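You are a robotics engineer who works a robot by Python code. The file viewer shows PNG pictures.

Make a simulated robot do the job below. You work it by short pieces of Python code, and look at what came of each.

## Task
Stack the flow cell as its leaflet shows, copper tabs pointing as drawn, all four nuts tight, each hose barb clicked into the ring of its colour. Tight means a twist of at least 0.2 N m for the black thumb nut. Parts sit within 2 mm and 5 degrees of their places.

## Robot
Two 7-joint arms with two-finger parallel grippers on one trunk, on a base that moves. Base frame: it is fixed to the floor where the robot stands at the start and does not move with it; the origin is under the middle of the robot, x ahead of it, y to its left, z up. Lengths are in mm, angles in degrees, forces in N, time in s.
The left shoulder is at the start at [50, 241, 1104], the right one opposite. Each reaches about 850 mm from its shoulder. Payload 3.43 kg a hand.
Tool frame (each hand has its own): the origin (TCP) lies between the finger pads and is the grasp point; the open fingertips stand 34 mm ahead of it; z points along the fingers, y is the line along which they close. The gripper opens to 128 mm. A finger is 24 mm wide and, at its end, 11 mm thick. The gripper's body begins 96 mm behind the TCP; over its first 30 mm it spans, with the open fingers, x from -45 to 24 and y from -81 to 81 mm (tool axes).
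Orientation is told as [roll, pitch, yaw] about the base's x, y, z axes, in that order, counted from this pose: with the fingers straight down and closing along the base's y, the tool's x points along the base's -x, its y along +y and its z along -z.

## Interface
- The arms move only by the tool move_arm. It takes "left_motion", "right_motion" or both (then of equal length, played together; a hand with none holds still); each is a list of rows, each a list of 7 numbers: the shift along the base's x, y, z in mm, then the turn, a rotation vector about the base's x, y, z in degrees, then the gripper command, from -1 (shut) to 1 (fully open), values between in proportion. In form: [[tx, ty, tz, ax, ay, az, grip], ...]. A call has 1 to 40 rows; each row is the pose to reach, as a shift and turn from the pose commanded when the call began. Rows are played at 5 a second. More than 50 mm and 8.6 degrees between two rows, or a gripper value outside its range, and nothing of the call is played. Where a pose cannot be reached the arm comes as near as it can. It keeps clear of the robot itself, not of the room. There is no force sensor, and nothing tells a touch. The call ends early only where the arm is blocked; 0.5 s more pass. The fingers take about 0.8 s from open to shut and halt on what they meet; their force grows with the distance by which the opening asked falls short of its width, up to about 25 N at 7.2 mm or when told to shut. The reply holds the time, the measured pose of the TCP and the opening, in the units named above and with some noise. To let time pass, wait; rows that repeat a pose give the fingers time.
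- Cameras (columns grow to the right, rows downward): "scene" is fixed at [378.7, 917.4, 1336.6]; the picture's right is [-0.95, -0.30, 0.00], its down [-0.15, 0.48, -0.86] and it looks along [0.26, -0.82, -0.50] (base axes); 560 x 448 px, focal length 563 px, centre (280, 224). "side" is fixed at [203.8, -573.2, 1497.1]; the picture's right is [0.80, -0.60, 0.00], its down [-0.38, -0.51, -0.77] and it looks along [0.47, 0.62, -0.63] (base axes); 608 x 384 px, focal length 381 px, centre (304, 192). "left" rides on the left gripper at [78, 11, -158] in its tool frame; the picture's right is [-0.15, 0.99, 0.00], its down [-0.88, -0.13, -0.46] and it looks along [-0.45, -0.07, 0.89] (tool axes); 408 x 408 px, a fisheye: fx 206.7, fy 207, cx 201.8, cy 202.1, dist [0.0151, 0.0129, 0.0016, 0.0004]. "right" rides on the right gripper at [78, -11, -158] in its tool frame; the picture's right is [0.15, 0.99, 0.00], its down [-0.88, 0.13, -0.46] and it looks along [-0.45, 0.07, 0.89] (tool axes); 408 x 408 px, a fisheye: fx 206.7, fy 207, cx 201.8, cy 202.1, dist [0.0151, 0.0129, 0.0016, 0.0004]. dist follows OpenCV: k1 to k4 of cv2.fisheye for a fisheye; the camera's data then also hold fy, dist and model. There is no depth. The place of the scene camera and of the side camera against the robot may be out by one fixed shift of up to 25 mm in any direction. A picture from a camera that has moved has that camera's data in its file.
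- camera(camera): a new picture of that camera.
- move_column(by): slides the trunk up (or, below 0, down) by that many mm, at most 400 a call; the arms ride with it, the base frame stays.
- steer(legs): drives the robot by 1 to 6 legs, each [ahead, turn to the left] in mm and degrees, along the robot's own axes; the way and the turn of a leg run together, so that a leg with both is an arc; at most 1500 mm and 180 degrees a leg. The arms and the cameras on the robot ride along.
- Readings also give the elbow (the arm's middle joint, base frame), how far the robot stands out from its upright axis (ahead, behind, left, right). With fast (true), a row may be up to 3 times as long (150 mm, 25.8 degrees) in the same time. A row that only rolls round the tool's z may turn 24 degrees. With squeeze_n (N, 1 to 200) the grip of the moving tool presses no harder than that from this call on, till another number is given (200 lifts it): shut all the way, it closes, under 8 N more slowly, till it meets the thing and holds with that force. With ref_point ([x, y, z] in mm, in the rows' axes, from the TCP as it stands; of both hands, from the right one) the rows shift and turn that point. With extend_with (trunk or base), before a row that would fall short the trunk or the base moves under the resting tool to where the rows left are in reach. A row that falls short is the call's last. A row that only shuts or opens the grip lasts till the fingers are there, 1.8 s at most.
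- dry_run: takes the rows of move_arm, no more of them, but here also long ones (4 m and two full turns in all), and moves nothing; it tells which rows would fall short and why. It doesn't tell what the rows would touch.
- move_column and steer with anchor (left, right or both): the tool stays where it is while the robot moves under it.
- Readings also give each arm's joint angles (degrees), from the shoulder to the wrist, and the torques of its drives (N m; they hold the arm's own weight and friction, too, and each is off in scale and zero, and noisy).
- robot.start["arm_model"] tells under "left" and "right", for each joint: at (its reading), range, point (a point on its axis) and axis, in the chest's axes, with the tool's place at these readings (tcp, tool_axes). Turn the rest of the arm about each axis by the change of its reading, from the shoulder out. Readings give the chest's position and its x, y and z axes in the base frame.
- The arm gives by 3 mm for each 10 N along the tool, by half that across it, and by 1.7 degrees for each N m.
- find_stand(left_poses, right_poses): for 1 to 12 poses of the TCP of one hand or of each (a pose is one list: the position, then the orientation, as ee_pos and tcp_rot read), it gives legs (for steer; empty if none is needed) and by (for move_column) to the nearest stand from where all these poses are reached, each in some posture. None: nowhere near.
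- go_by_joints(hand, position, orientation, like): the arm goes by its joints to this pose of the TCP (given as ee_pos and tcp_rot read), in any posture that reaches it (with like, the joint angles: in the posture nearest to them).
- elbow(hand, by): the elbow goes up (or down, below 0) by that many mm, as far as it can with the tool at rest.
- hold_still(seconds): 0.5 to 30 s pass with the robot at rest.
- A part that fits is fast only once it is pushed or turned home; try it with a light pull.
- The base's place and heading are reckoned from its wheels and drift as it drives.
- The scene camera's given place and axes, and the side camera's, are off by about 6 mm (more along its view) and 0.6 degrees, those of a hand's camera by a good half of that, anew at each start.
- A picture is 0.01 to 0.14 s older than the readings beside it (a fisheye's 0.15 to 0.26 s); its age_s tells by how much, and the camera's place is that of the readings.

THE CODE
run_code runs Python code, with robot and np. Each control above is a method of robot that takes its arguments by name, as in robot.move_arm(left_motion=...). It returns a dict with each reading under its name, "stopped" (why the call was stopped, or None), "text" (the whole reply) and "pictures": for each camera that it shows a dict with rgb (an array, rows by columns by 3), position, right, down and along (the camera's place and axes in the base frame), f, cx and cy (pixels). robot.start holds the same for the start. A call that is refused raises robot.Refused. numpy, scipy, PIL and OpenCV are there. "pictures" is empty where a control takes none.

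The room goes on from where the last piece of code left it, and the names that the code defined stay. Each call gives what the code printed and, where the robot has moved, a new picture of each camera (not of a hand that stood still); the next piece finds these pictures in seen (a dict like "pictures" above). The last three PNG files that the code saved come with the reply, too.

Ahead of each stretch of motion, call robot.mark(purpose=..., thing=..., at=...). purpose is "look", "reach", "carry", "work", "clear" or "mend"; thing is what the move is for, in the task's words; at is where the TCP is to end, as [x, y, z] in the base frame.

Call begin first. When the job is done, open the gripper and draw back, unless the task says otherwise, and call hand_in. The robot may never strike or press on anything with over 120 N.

Request:
begin()

```text
The code runs in /workdir/runs/start0.
time: 0.0
left_ee_pos: [395.5, 195.4, 1130.1]
left_tcp_rot: [-0.2, 0.0, -0.1]
left_opening: 128.0
left_joint angles: [119.5, 40.6, -79.6, 96.5, 118.1, -115.2, 64.5]
left_joint torques: [12.71, -1.04, 5.21, -2.91, -0.09, 0.08, -0.03]
left_elbow: [263.6, 427.2, 1229.2]
right_ee_pos: [293.9, -81.4, 1091.4]
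right_tcp_rot: [0.1, 0.0, -0.1]
right_opening: 128.0
right_joint angles: [105.5, 23.3, -60.0, 113.7, -59.9, 115.2, -78.8]
right_joint torques: [8.77, -0.03, 6.86, -2.61, 0.0, 0.15, -0.03]
right_elbow: [330.2, -348.5, 1191.1]
trunk travel left (down, up): [-275.0, 126.0]
robot x, y, heading: [-0.1, 1.4, -0.1]
stands out: [441.0, 280.0, 494.0, 415.0]
chest position: [-1.4, -0.1, 1103.7]
chest axes: [[1.0, 0.0, 0.0], [0.0, 1.0, 0.0], [0.0, 0.0, 1.0]]
at 0 s; pictures: scene, right, left, side
```

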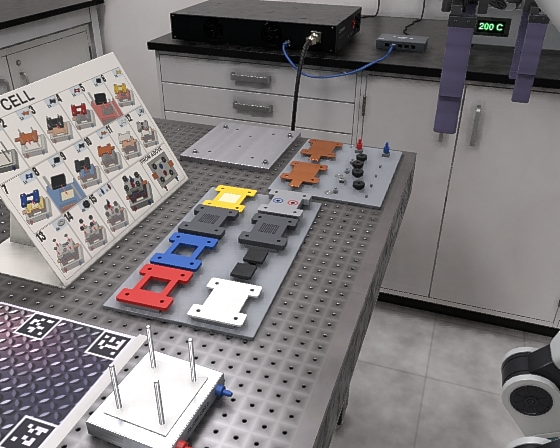

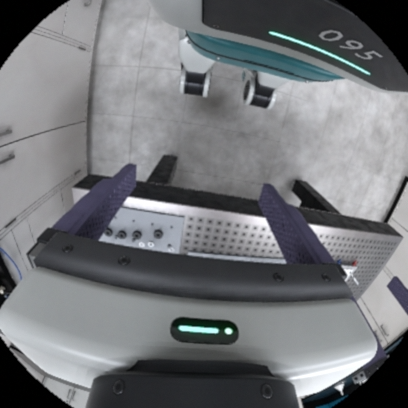

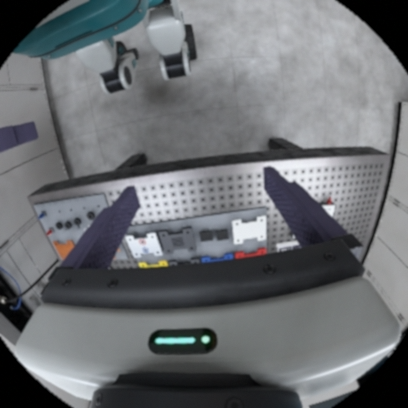

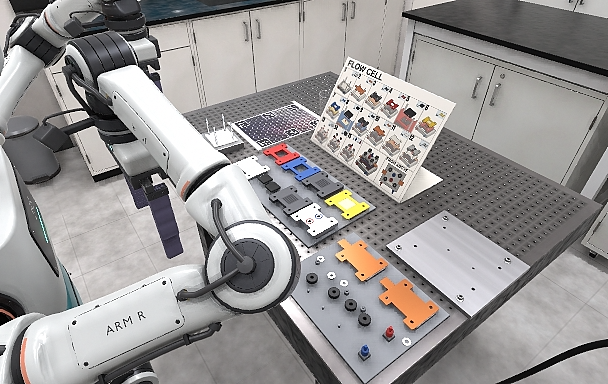

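```python
import numpy as np, cv2
from PIL import Image
print(robot.start.keys())
for k,v in robot.start.items():
    if k not in ('pictures','text'): print(k, v)
P0=robot.start['pictures']
for k,v in P0.items():
    print(k,{a:b for a,b in v.items() if a!='rgb'})
def up(img,box,s,name):
    x0,y0,x1,y1=box
    c=img[y0:y1,x0:x1]
    c=cv2.resize(c,None,fx=s,fy=s,interpolation=cv2.INTER_CUBIC)
    Image.fromarray(c).save(name)
up(P0['scene']['rgb'],(0,40,200,300),5,'a.png')
up(P0['side']['rgb'],(300,50,460,210),7,'b.png')
up(P0['scene']['rgb'],(80,120,420,448),3.5,'c.png')
print([x for x in dir(robot) if not x.startswith('_')])
```

```text
dict_keys(['stopped', 'text', 'time', 'left_ee_pos', 'left_tcp_rot', 'left_opening', 'left_joint angles', 'left_joint torques', 'left_elbow', 'right_ee_pos', 'right_tcp_rot', 'right_opening', 'right_joint angles', 'right_joint torques', 'right_elbow', 'trunk travel left (down, up)', 'robot x, y, heading', 'stands out', 'chest position', 'chest axes', 'pictures', 'arm_model'])
stopped None
time 0.0
left_ee_pos [395.5, 195.4, 1130.1]
left_tcp_rot [-0.2, 0.0, -0.1]
left_opening 128.0
left_joint angles [119.5, 40.6, -79.6, 96.5, 118.1, -115.2, 64.5]
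left_joint torques [12.71, -1.04, 5.21, -2.91, -0.09, 0.08, -0.03]
left_elbow [263.6, 427.2, 1229.2]
right_ee_pos [293.9, -81.4, 1091.4]
right_tcp_rot [0.1, 0.0, -0.1]
right_opening 128.0
right_joint angles [105.5, 23.3, -60.0, 113.7, -59.9, 115.2, -78.8]
right_joint torques [8.77, -0.03, 6.86, -2.61, 0.0, 0.15, -0.03]
right_elbow [330.2, -348.5, 1191.1]
trunk travel left (down, up) [-275.0, 126.0]
robot x, y, heading [-0.1, 1.4, -0.1]
stands out [441.0, 280.0, 494.0, 415.0]
chest position [-1.4, -0.1, 1103.7]
chest axes [[1.0, 0.0, 0.0], [0.0, 1.0, 0.0], [0.0, 0.0, 1.0]]
arm_model {'left': {'at': [119.51, 40.59, -79.64, 96.53, 118.11, -115.17, 64.49], 'range': [[-66.0, 170.0], [-23.0, 147.0], [-147.0, 147.0], [2.0, 144.0], [-164.0, 164.0], [-115.0, 115.0], [-172.0, 172.0]], 'point': [[50.0, 176.7, 0.0], [50.0, 241.1, 0.0], [111.5, 301.7, 34.8], [264.2, 427.9, 125.4], [315.9, 360.8, 174.8], [395.5, 194.3, 261.7], [395.5, 194.2, 206.7]], 'axis': [[0.0, -1.0, 0.0], [-0.4925, 0.0, 0.8703], [-0.6609, -0.6507, -0.374], [0.5863, -0.1366, -0.7985], [-0.3903, 0.8161, -0.4262], [-0.9024, -0.4309, 0.0012], [0.0006, 0.0015, 1.0]], 'slides': [False, False, False, False, False, False, False], 'tcp': [395.4, 194.0, 25.7], 'tool_axes': [[-1.0, -0.0003, 0.0006], [-0.0003, 1.0, -0.0015], [-0.0006, -0.0015, -1.0]]}, 'right': {'at': [105.46, 23.32, -60.03, 113.66, -59.88, 115.16, -78.78], 'range': [[-66.0, 170.0], [-23.0, 147.0], [-147.0, 147.0], [2.0, 144.0], [-164.0, 164.0], [-115.0, 115.0], [-172.0, 172.0]], 'point': [[50.0, -176.8, 0.0], [50.0, -241.2, 0.0], [132.3, -278.0, 22.8], [328.3, -348.0, 87.4], [329.4, -263.6, 137.4], [293.8, -82.6, 224.4], [293.8, -82.5, 169.4]], 'axis': [[0.0, -1.0, 0.0], [0.2666, 0.0, -0.9638], [0.8851, -0.3959, 0.2448], [-0.4216, -0.4588, 0.7822], [-0.1744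, 0.8875, 0.4265], [-0.9813, -0.1927, -0.0003], [0.0, 0.0015, -1.0]], 'slides': [False, False, False, False, False, False, False], 'tcp': [293.8, -82.2, -11.6], 'tool_axes': [[-1.0, 0.0019, 0.0], [0.0019, 1.0, 0.0015], [0.0, 0.0015, -1.0]]}}
scene {'position': array([ 378.7,  917.4, 1336.6]), 'right': array([-0.9527, -0.3038,  0.    ]), 'down': array([-0.1534,  0.481 , -0.8632]), 'along': array([ 0.2623, -0.8224, -0.5049]), 'f': 563.0, 'cx': 280.0, 'cy': 224.0, 'age_s': 0.104}
right {'position': array([ 216.5,  -93.6, 1250.6]), 'right': array([-0.1453,  0.9894,  0.0015]), 'down': array([0.8806, 0.1286, 0.4562]), 'along': array([ 0.4511,  0.0675, -0.8898]), 'f': 206.7, 'cx': 201.8, 'cy': 202.1, 'fy': 207.0, 'dist': array([0.0151, 0.0129, 0.0016, 0.0004]), 'model': 'fisheye', 'age_s': 0.254}
left {'position': array([ 319.4,  205.3, 1287.6]), 'right': array([ 0.1464,  0.9892, -0.0015]), 'down': array([ 0.8809, -0.1296,  0.4553]), 'along': array([ 0.4501, -0.068 , -0.8904]), 'f': 206.7, 'cx': 201.8, 'cy': 202.1, 'fy': 207.0, 'dist': array([0.0151, 0.0129, 0.0016, 0.0004]), 'model': 'fisheye', 'age_s': 0.189}
side {'position': array([ 203.8, -573.2, 1497.1]), 'right': array([ 0.7978, -0.6029,  0.    ]), 'down': array([-0.3817, -0.5051, -0.7741]), 'along': array([ 0.4666,  0.6176, -0.6331]), 'f': 380.7, 'cx': 304.0, 'cy': 192.0, 'age_s': 0.085}
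['Refused', 'start']
at 0 s; pictures: a.png, b.png, c.png
```

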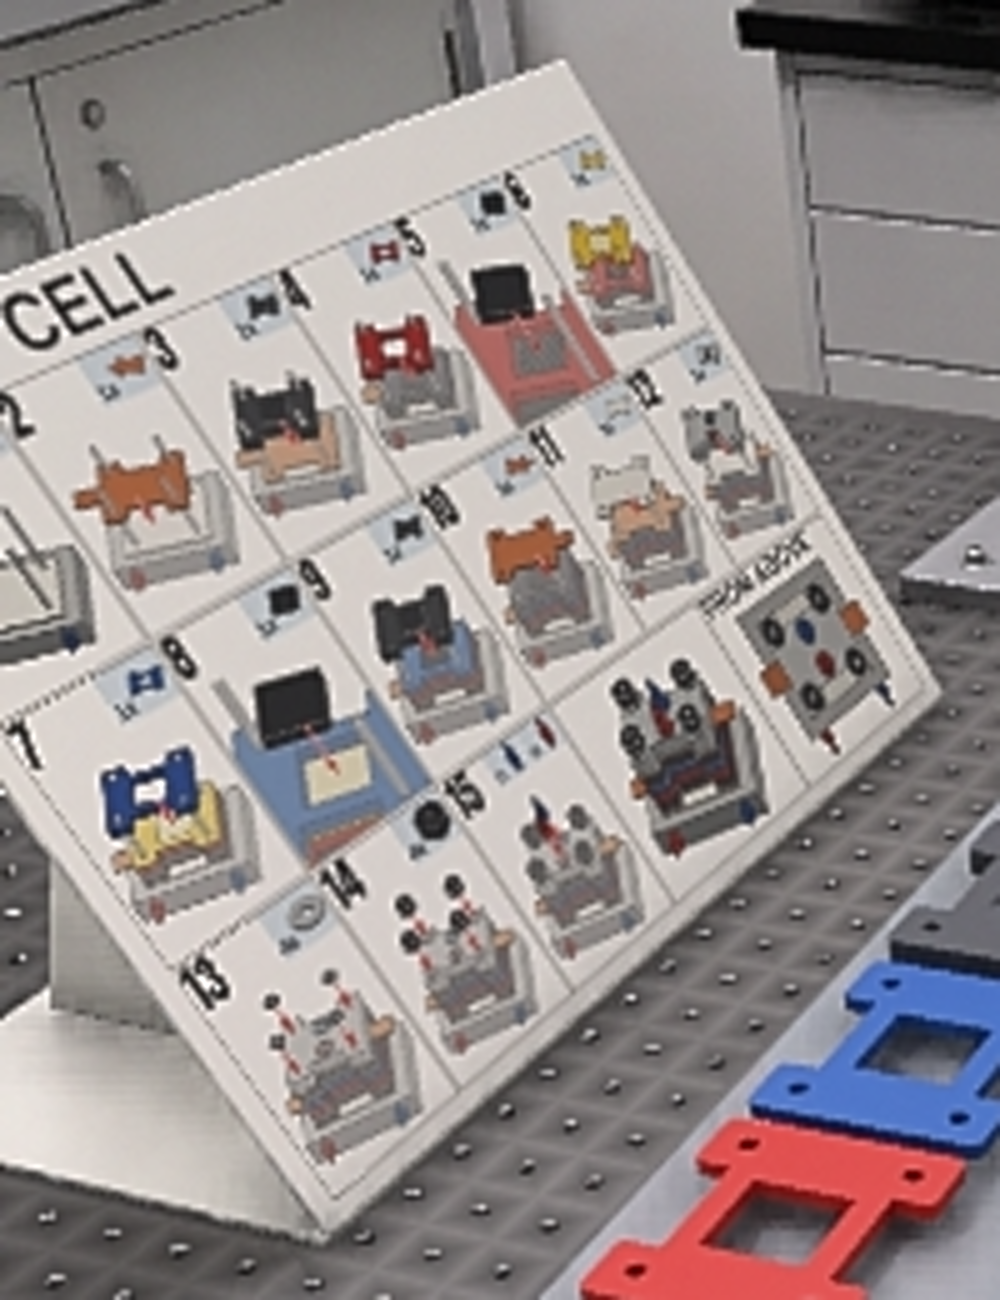

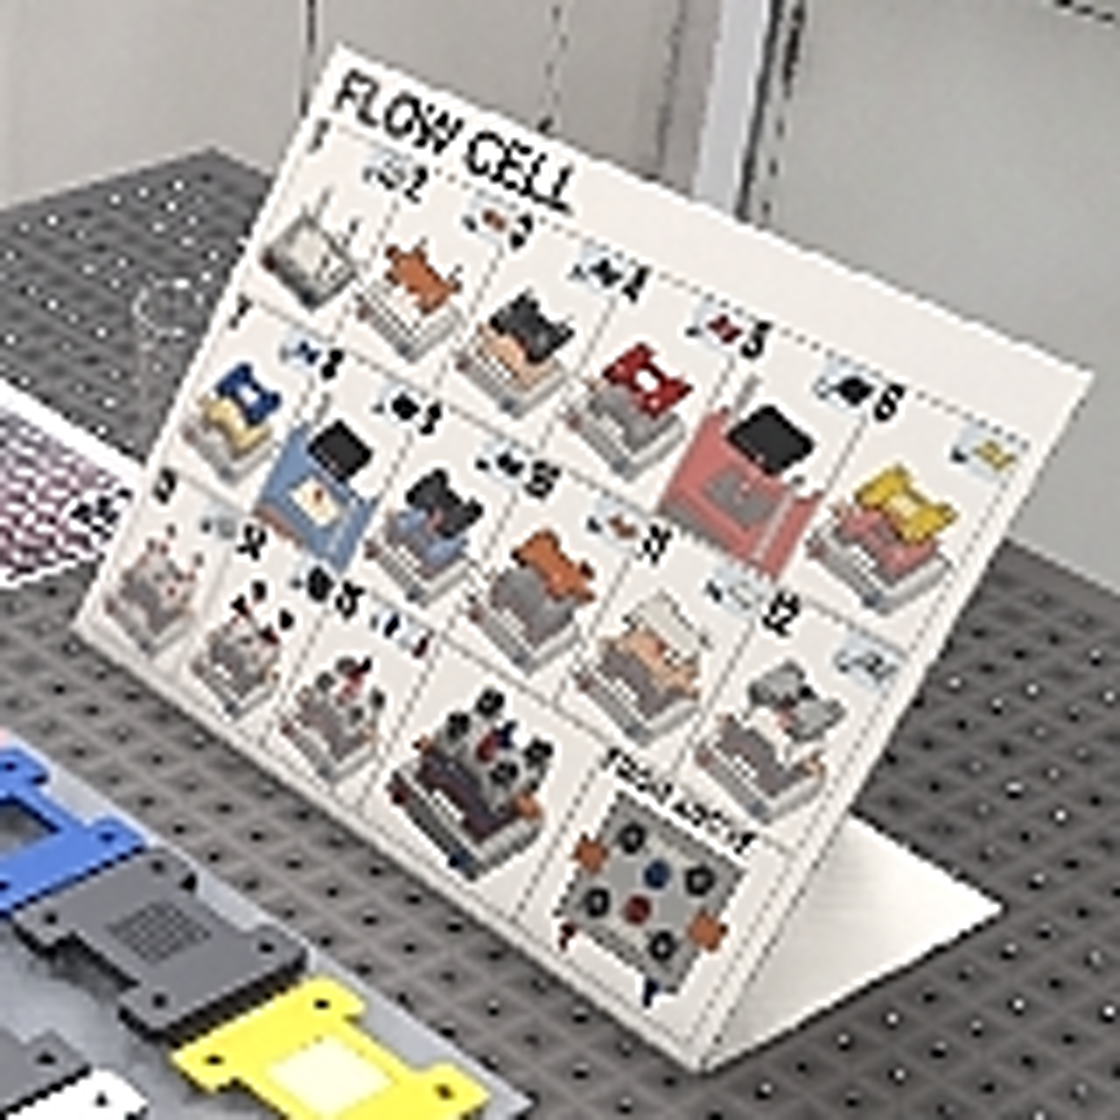

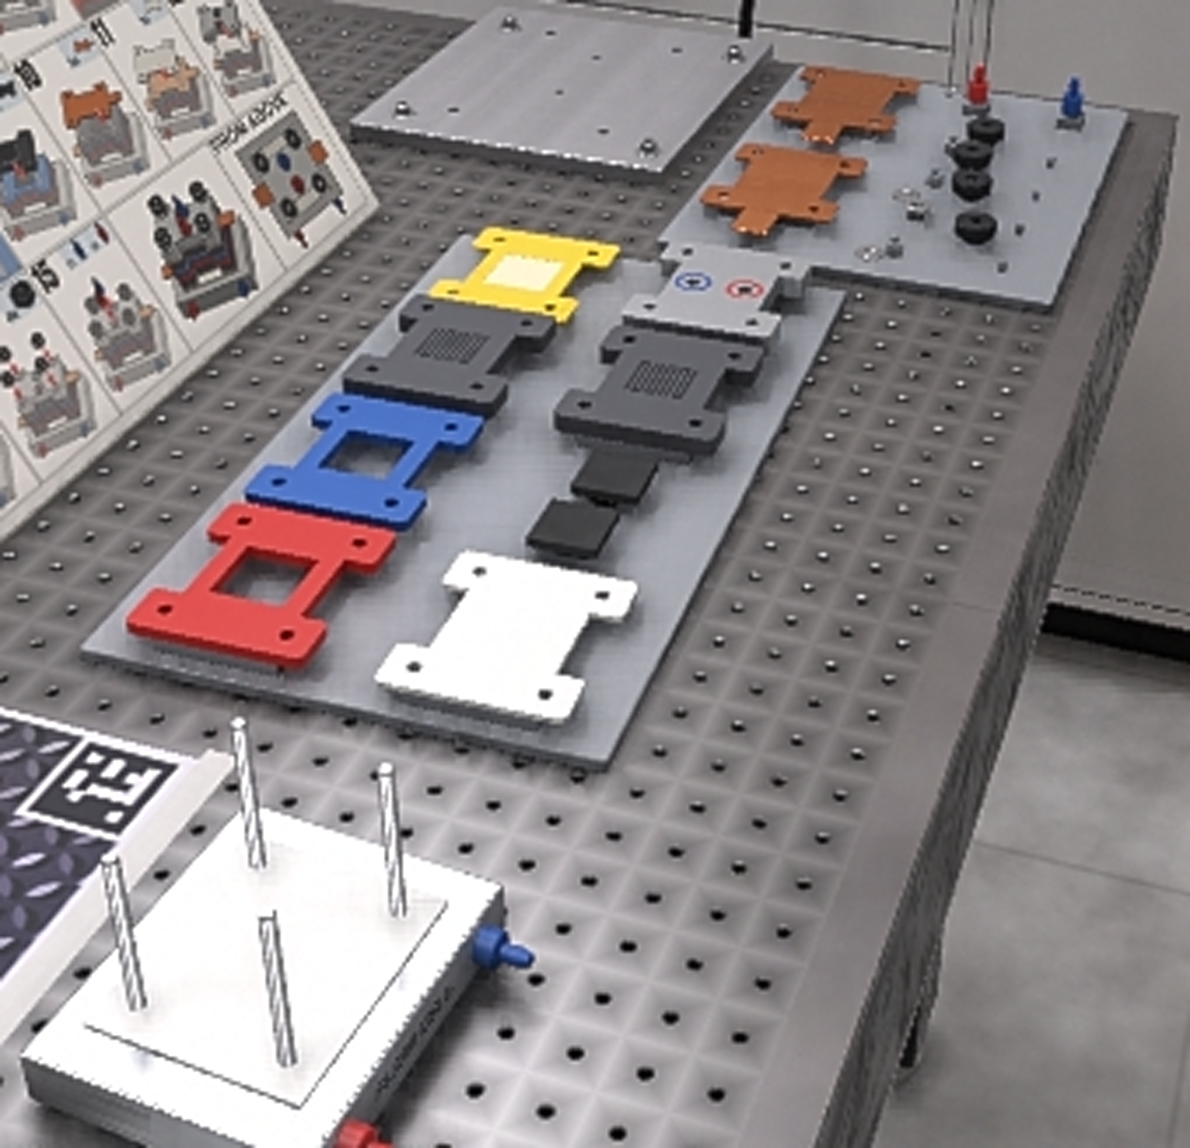

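```python
def grab(cam,n=6):
    ims=[];
    for i in range(n):
        r=robot.camera(camera=cam); p=r['pictures'][cam]; ims.append(p['rgb'].astype(np.float32))
    q=dict(p); q['rgb']=np.clip(np.mean(ims,0)+.5,0,255).astype(np.uint8); q['raw']=ims; q['r']=r
    return q
S=grab('scene',10); D=grab('side',10)
print(S['r']['text'])
print(np.std(S['raw'],0).mean(), np.std(D['raw'],0).mean())
# rectify leaflet
def rect(img,src,W,H,name):
    M=cv2.getPerspectiveTransform(np.float32(src),np.float32([[0,0],[W,0],[W,H],[0,H]]))
    o=cv2.warpPerspective(img,M,(W,H),flags=cv2.INTER_CUBIC)
    Image.fromarray(o).save(name); return o
src=[(300+338/7-.5,50+45/7-.5),(300+1095/7-.5,50+372/7-.5),(300+700/7-.5,50+1068/7-.5),(300+72/7-.5,50+630/7-.5)]
rect(D['rgb'],src,1400,990,'a.png')
up(D['rgb'],(270,220,470,384),6,'b.png')
up(S['rgb'],(260,120,420,220),8,'c.png')
```

```text
taken
0.69498515 0.7529475
at 0 s; pictures: a.png, b.png, c.png
```

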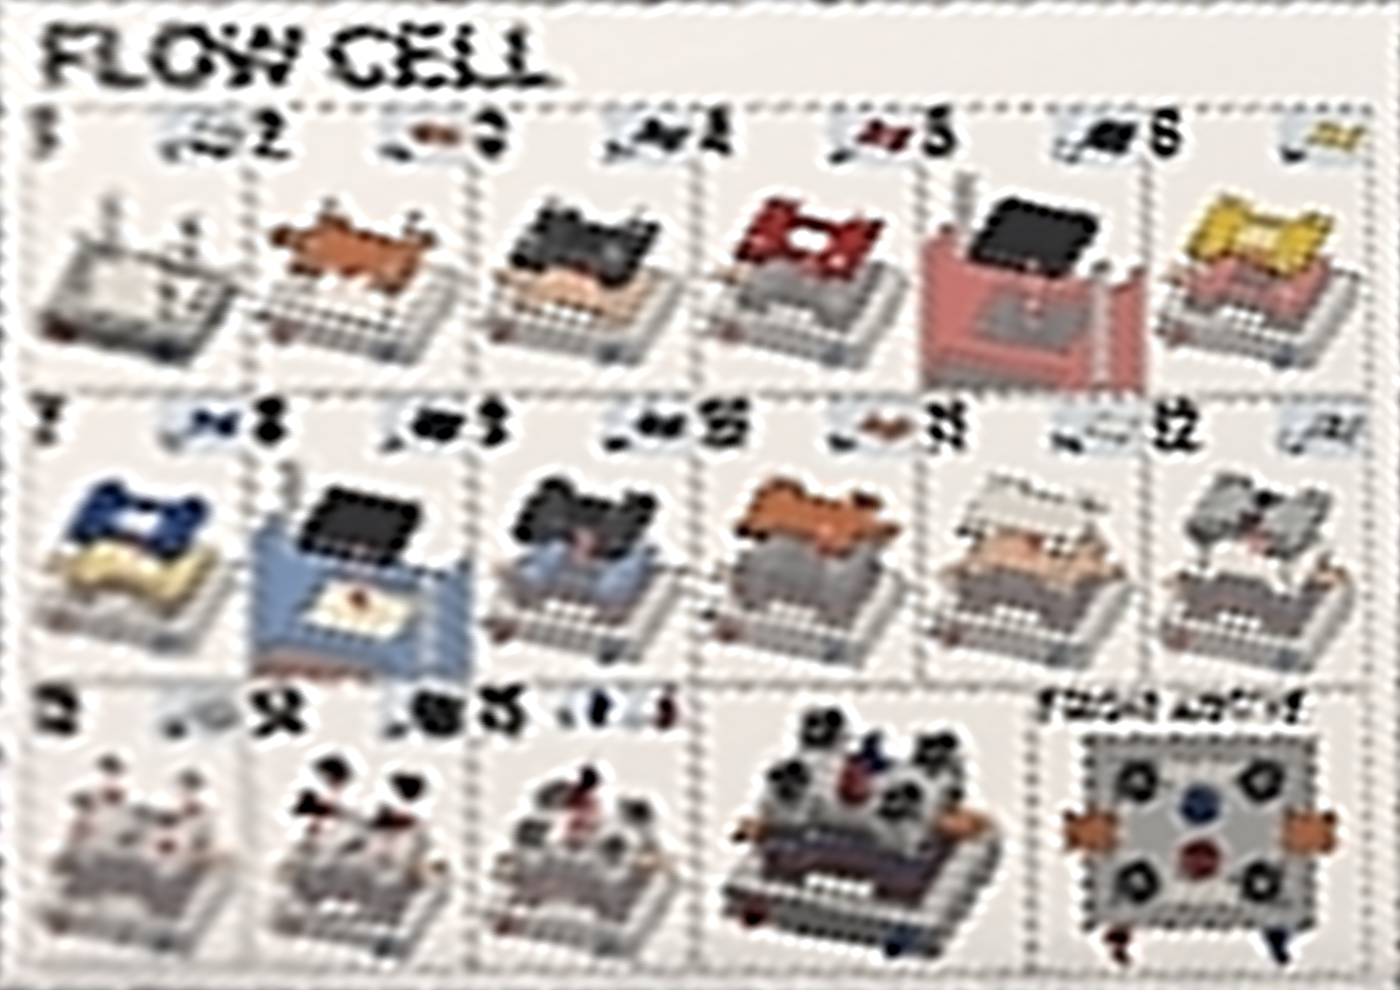

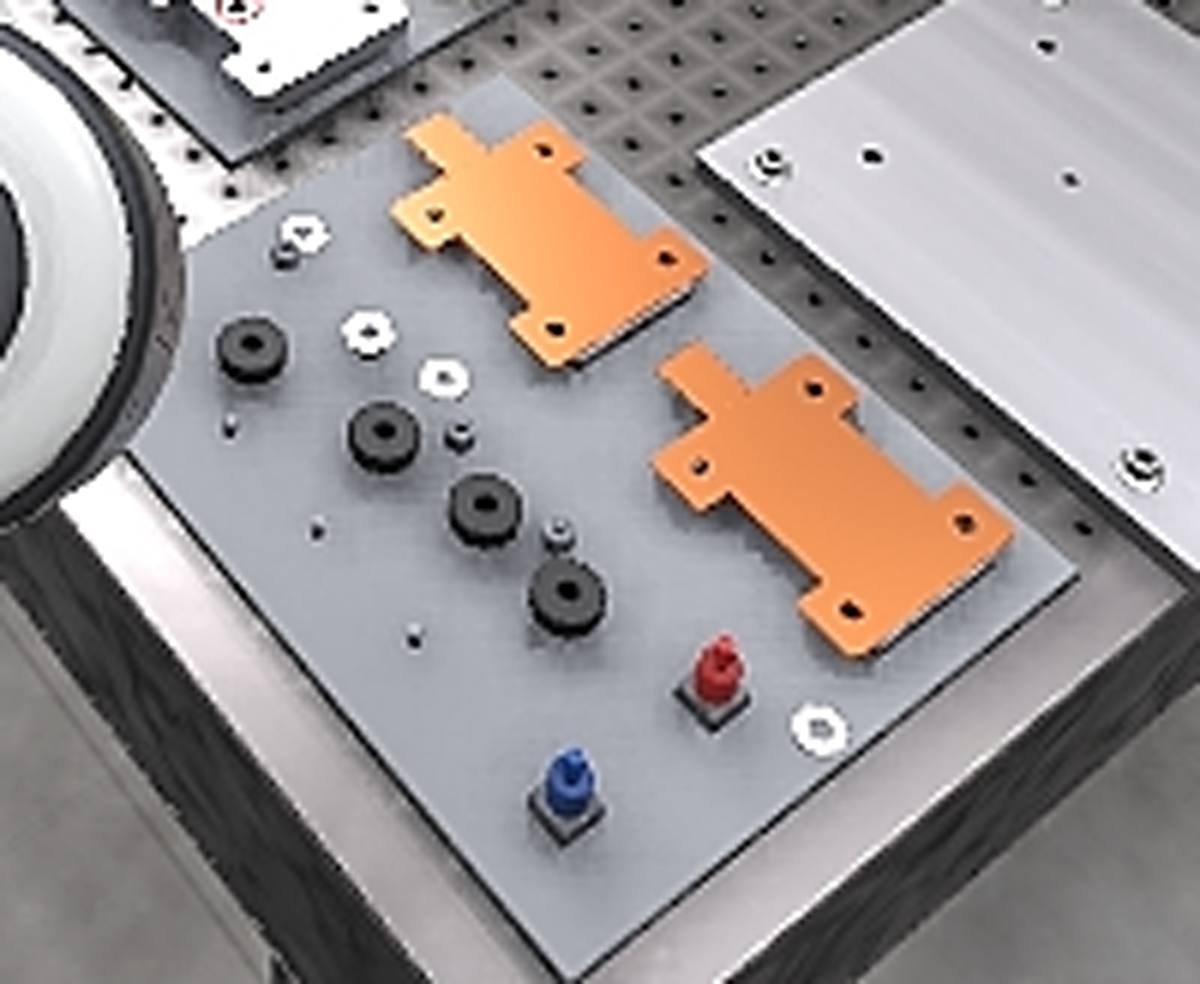

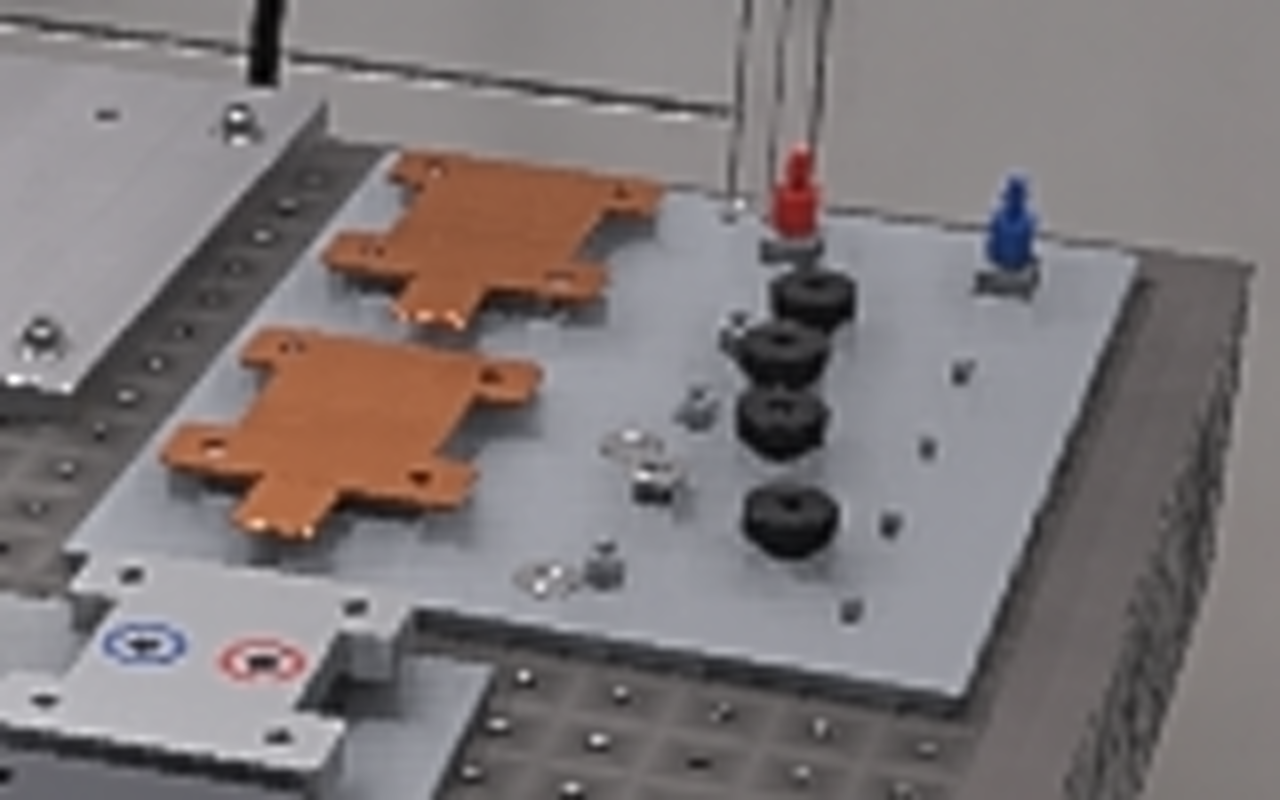

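```python
from scipy.spatial.transform import Rotation as Rot
from scipy.optimize import least_squares
def camR(c): return np.stack([c['right'],c['down'],c['along']],1).astype(float)
def proj(c,X):
    X=np.atleast_2d(np.asarray(X,float)); Y=(X-c['position'])@camR(c)
    if c.get('model')=='fisheye':
        r=np.hypot(Y[:,0],Y[:,1]); th=np.arctan2(r,Y[:,2]); k=c['dist']
        td=th*(1+k[0]*th**2+k[1]*th**4+k[2]*th**6+k[3]*th**8); s=td/np.maximum(r,1e-9)
        return np.stack([c['f']*Y[:,0]*s+c['cx'],c['fy']*Y[:,1]*s+c['cy']],1)
    return np.stack([c['f']*Y[:,0]/Y[:,2]+c['cx'],c['f']*Y[:,1]/Y[:,2]+c['cy']],1)
def ray(c,uv):
    uv=np.atleast_2d(np.asarray(uv,float))
    if c.get('model')=='fisheye':
        x=(uv[:,0]-c['cx'])/c['f']; y=(uv[:,1]-c['cy'])/c['fy']; td=np.hypot(x,y); th=td.copy(); k=c['dist']
        for i in range(12):
            f=th*(1+k[0]*th**2+k[1]*th**4+k[2]*th**6+k[3]*th**8)-td
            th-=f/(1+3*k[0]*th**2+5*k[1]*th**4+7*k[2]*th**6+9*k[3]*th**8)
        s=np.sin(th)/np.maximum(td,1e-9); d=np.stack([x*s,y*s,np.cos(th)],1)
    else:
        d=np.stack([(uv[:,0]-c['cx'])/c['f'],(uv[:,1]-c['cy'])/c['f'],np.ones(len(uv))],1)
    d=d@camR(c).T
    return d/np.linalg.norm(d,axis=1,keepdims=True)
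def onz(c,uv,z):
    d=ray(c,uv); t=(z-c['position'][2])/d[:,2]; return c['position']+d*t[:,None]
def tri(obs):
    A=np.zeros((3,3)); b=np.zeros(3)
    for c,uv in obs:
        d=ray(c,uv)[0]; M=np.eye(3)-np.outer(d,d); A+=M; b+=M@c['position']
    X=np.linalg.solve(A,b); return X,[np.round(proj(c,X)[0]-uv,1) for c,uv in obs]
def fromup(u,v,x0,y0,s): return np.array([x0+(u+.5)/s-.5,y0+(v+.5)/s-.5])
np.set_printoptions(precision=2,suppress=True,linewidth=160)
pairs={'tray corner near':((1140,260),(570,975)),'nut1':((792,502),(252,343)),'nut4':((815,283),(568,590)),'redtip':((800,148),(725,638)),'bluetip':((1017,178),(576,752)),
 'cu1 h':((420,477),(436,215)),'cu1 h2':((213,443),(544,150)),'cu1 h3':((490,375),(556,329)),'cu1 h4':((292,346),(667,258)),'w1':((547,578),(303,232)),'w2':((655,470),(368,332)),'w3':((632,440),(443,377)),'w4':((737,208),(820,730))}
for k,(a,b) in pairs.items():
    print(k,tri([(S,fromup(*a,260,120,8)),(D,fromup(*b,270,220,6))]))
def ortho(c,z,xr,yr,s,name=None,grid=0):
    # picture: up = +x, right = -y
    xs=np.arange(xr[1],xr[0],-1/s); ys=np.arange(yr[1],yr[0],-1/s)
    XX,YY=np.meshgrid(xs,ys,indexing='ij')
    uv=proj(c,np.stack([XX.ravel(),YY.ravel(),np.full(XX.size,z)],1)).astype(np.float32).reshape(XX.shape+(2,))
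    o=cv2.remap(c['rgb'],uv[...,0],uv[...,1],cv2.INTER_CUBIC)
    if grid:
        o=o.copy()
        for x in np.arange(np.ceil(xr[0]/grid)*grid,xr[1],grid):
            r=int(round((xr[1]-x)*s)); cv2.line(o,(0,r),(12,r),(0,255,0),1); cv2.putText(o,'%g'%x,(14,r+4),0,.4,(0,255,0),1)
        for y in np.arange(np.ceil(yr[0]/grid)*grid,yr[1],grid):
            r=int(round((yr[1]-y)*s)); cv2.line(o,(r,0),(r,12),(0,255,0),1); cv2.putText(o,'%g'%y,(r-12,24),0,.4,(0,255,0),1)
    if name: Image.fromarray(o).save(name)
    return o
```

```text
tray corner near (array([ 481.92, -387.46,  794.31]), [array([0.1, 0.1]), array([ 0.1, -0.1])])
nut1 (array([ 544.29, -153.05,  811.5 ]), [array([0.7, 0.5]), array([ 0.6, -0.5])])
nut4 (array([ 565.61, -299.07,  811.27]), [array([0.6, 0.4]), array([ 0.6, -0.5])])
redtip (array([ 581.94, -350.52,  832.16]), [array([0.3, 0.2]), array([ 0.3, -0.3])])
bluetip (array([ 516.79, -349.37,  831.11]), [array([0.3, 0.2]), array([ 0.3, -0.3])])
cu1 h (array([ 643.39, -144.83,  807.74]), [array([0.8, 0.6]), array([ 0.6, -0.6])])
cu1 h2 (array([ 701.57, -145.63,  808.69]), [array([0.9, 0.8]), array([ 0.7, -0.7])])
cu1 h3 (array([ 641.74, -214.61,  807.76]), [array([0.7, 0.5]), array([ 0.6, -0.6])])
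cu1 h4 (array([ 700.08, -215.69,  808.13]), [array([0.6, 0.6]), array([ 0.5, -0.6])])
w1 (array([ 600.66, -114.21,  798.97]), [array([0.8, 0.6]), array([ 0.6, -0.6])])
w2 (array([ 585.05, -172.06,  806.12]), [array([0.7, 0.5]), array([ 0.6, -0.5])])
w3 (array([ 597.46, -201.39,  799.94]), [array([0.7, 0.5]), array([ 0.6, -0.6])])
w4 (array([ 603.57, -380.5 ,  797.43]), [array([0.8, 0.6]), array([ 0.9, -0.9])])
at 0 s; pictures: none, as the robot has not moved
```

```python
ortho(S,808,(380,900),(-450,650),1.4,'a.png',50)
ortho(D,808,(380,900),(-450,650),1.4,'b.png',50)
L0=grab('left',6); R0=grab('right',6)
ortho(L0,808,(380,900),(-450,650),1.4,'c.png',50)
```

```text
at 0 s; pictures: a.png, b.png, c.png
```

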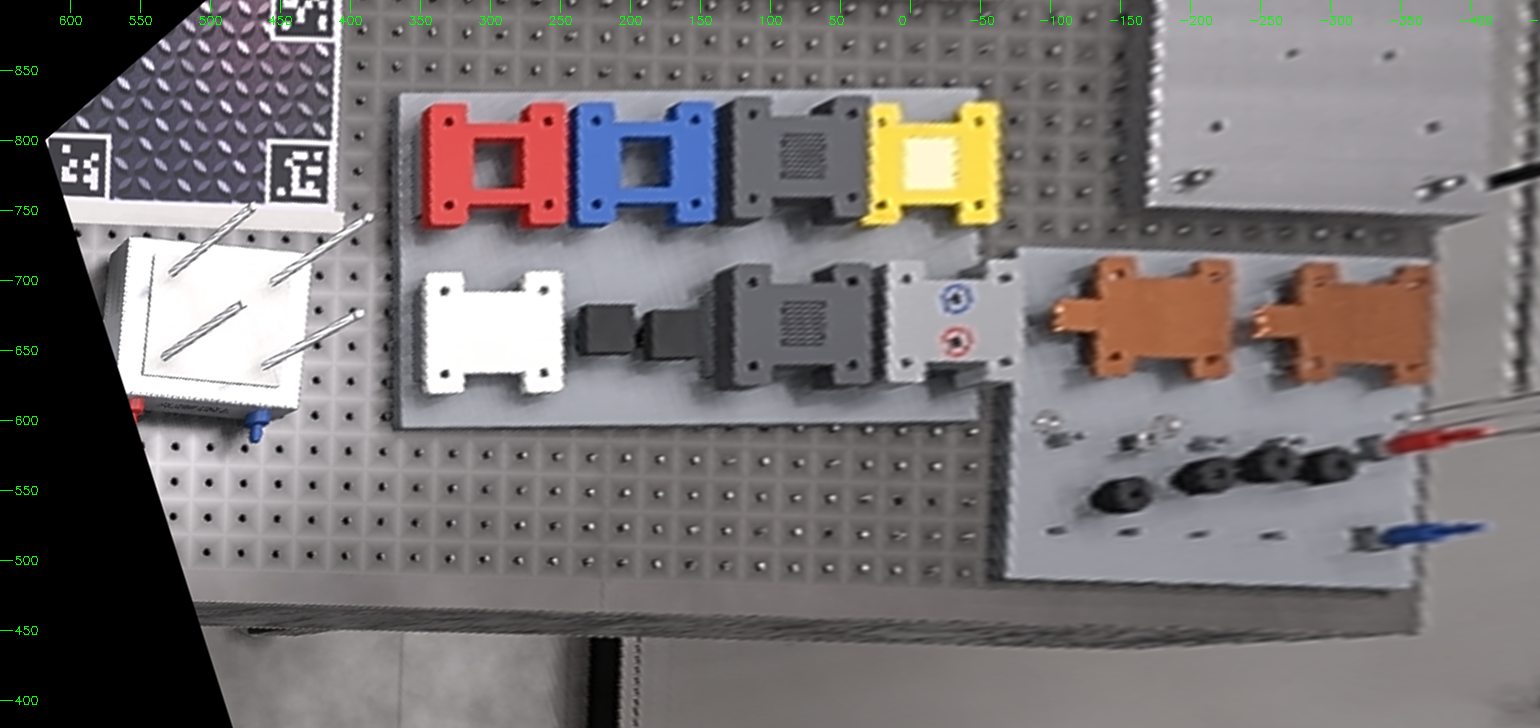

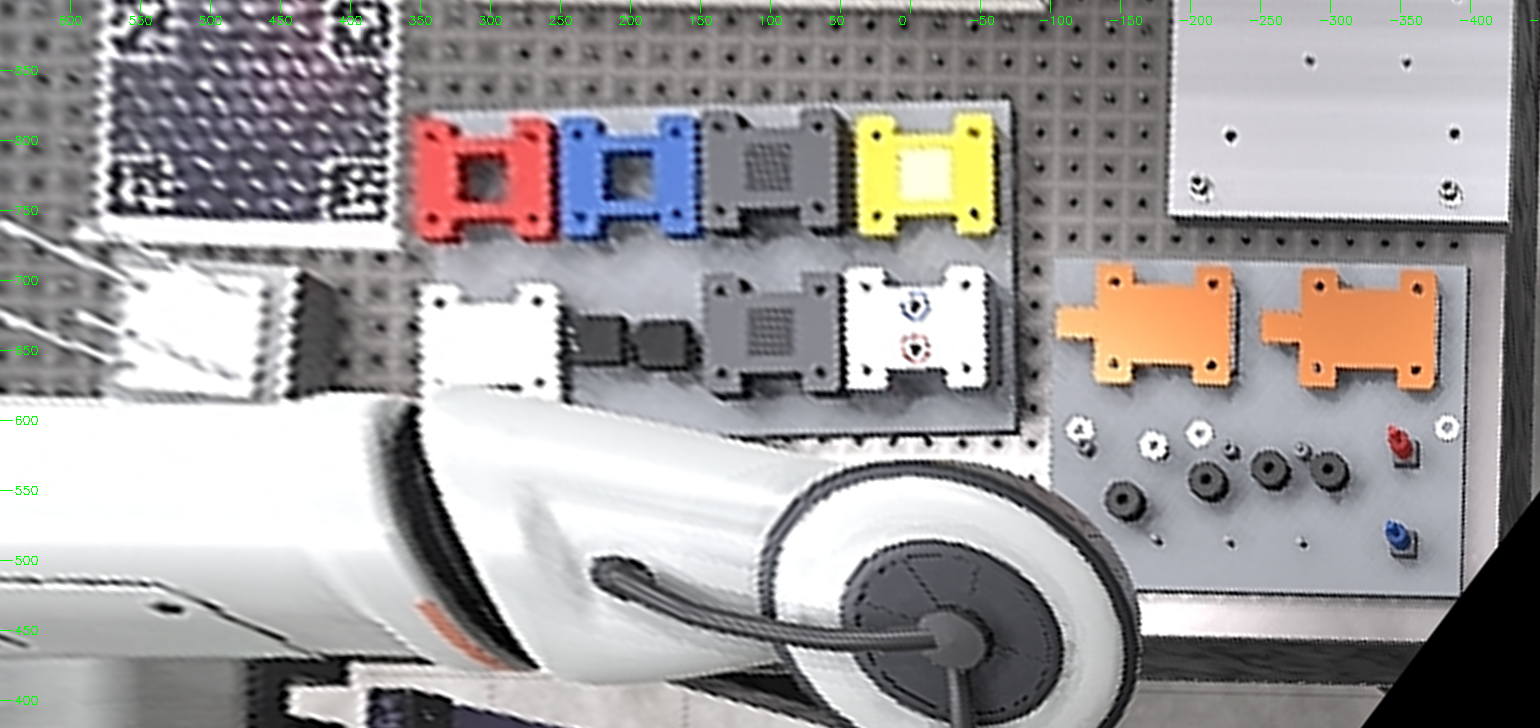

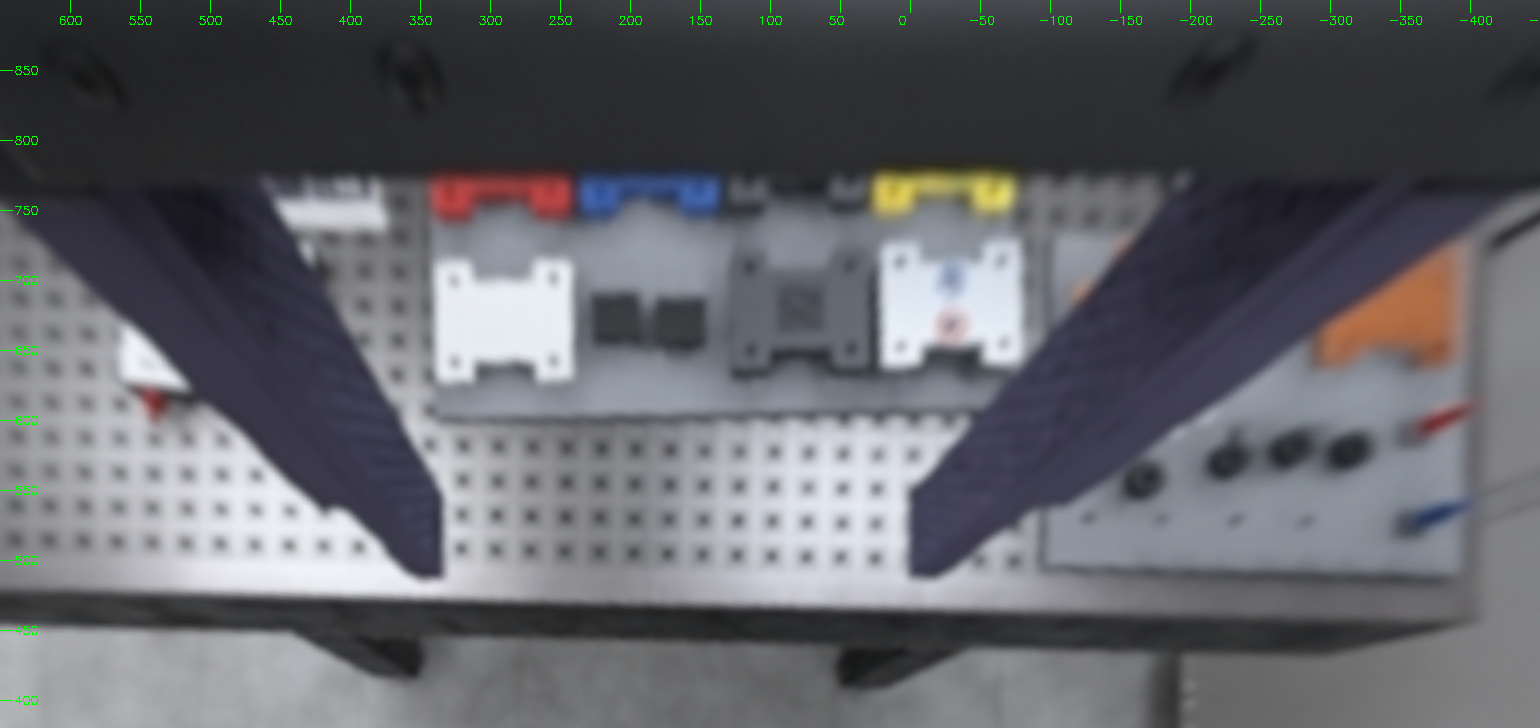

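```python
ortho(L0,0,(-300,900),(-900,1100),0.6,'a.png',100)
ortho(R0,0,(-300,900),(-900,1100),0.6,'b.png',100)
o=np.hstack([cv2.resize(L0['rgb'],None,fx=2,fy=2,interpolation=cv2.INTER_CUBIC),cv2.resize(R0['rgb'],None,fx=2,fy=2,interpolation=cv2.INTER_CUBIC)])
Image.fromarray(o).save('c.png')
rp=[[670,-180,830,0,0,90],[670,-330,830,0,0,90],[603,-385,830,0,0,0],[780,295,845,0,0,90],[780,-20,845,0,0,90],[675,490,850,0,0,90],[705,525,940,0,0,0],[675,490,940,0,0,-90]]
for h in ('right','left'):
    try:
        r=robot.find_stand(**{h+'_poses':rp}); print(h,r['text'])
    except Exception as e: print(e)
```

```text
right legs: [[0.0, 33.7], [270.4, 0.0], [0.0, 26.3]]
by: 0.0
left legs: [[225.0, 0.0], [0.0, -60.0]]
by: 0.0
at 0 s; pictures: scene, side, a.png, b.png, c.png
```

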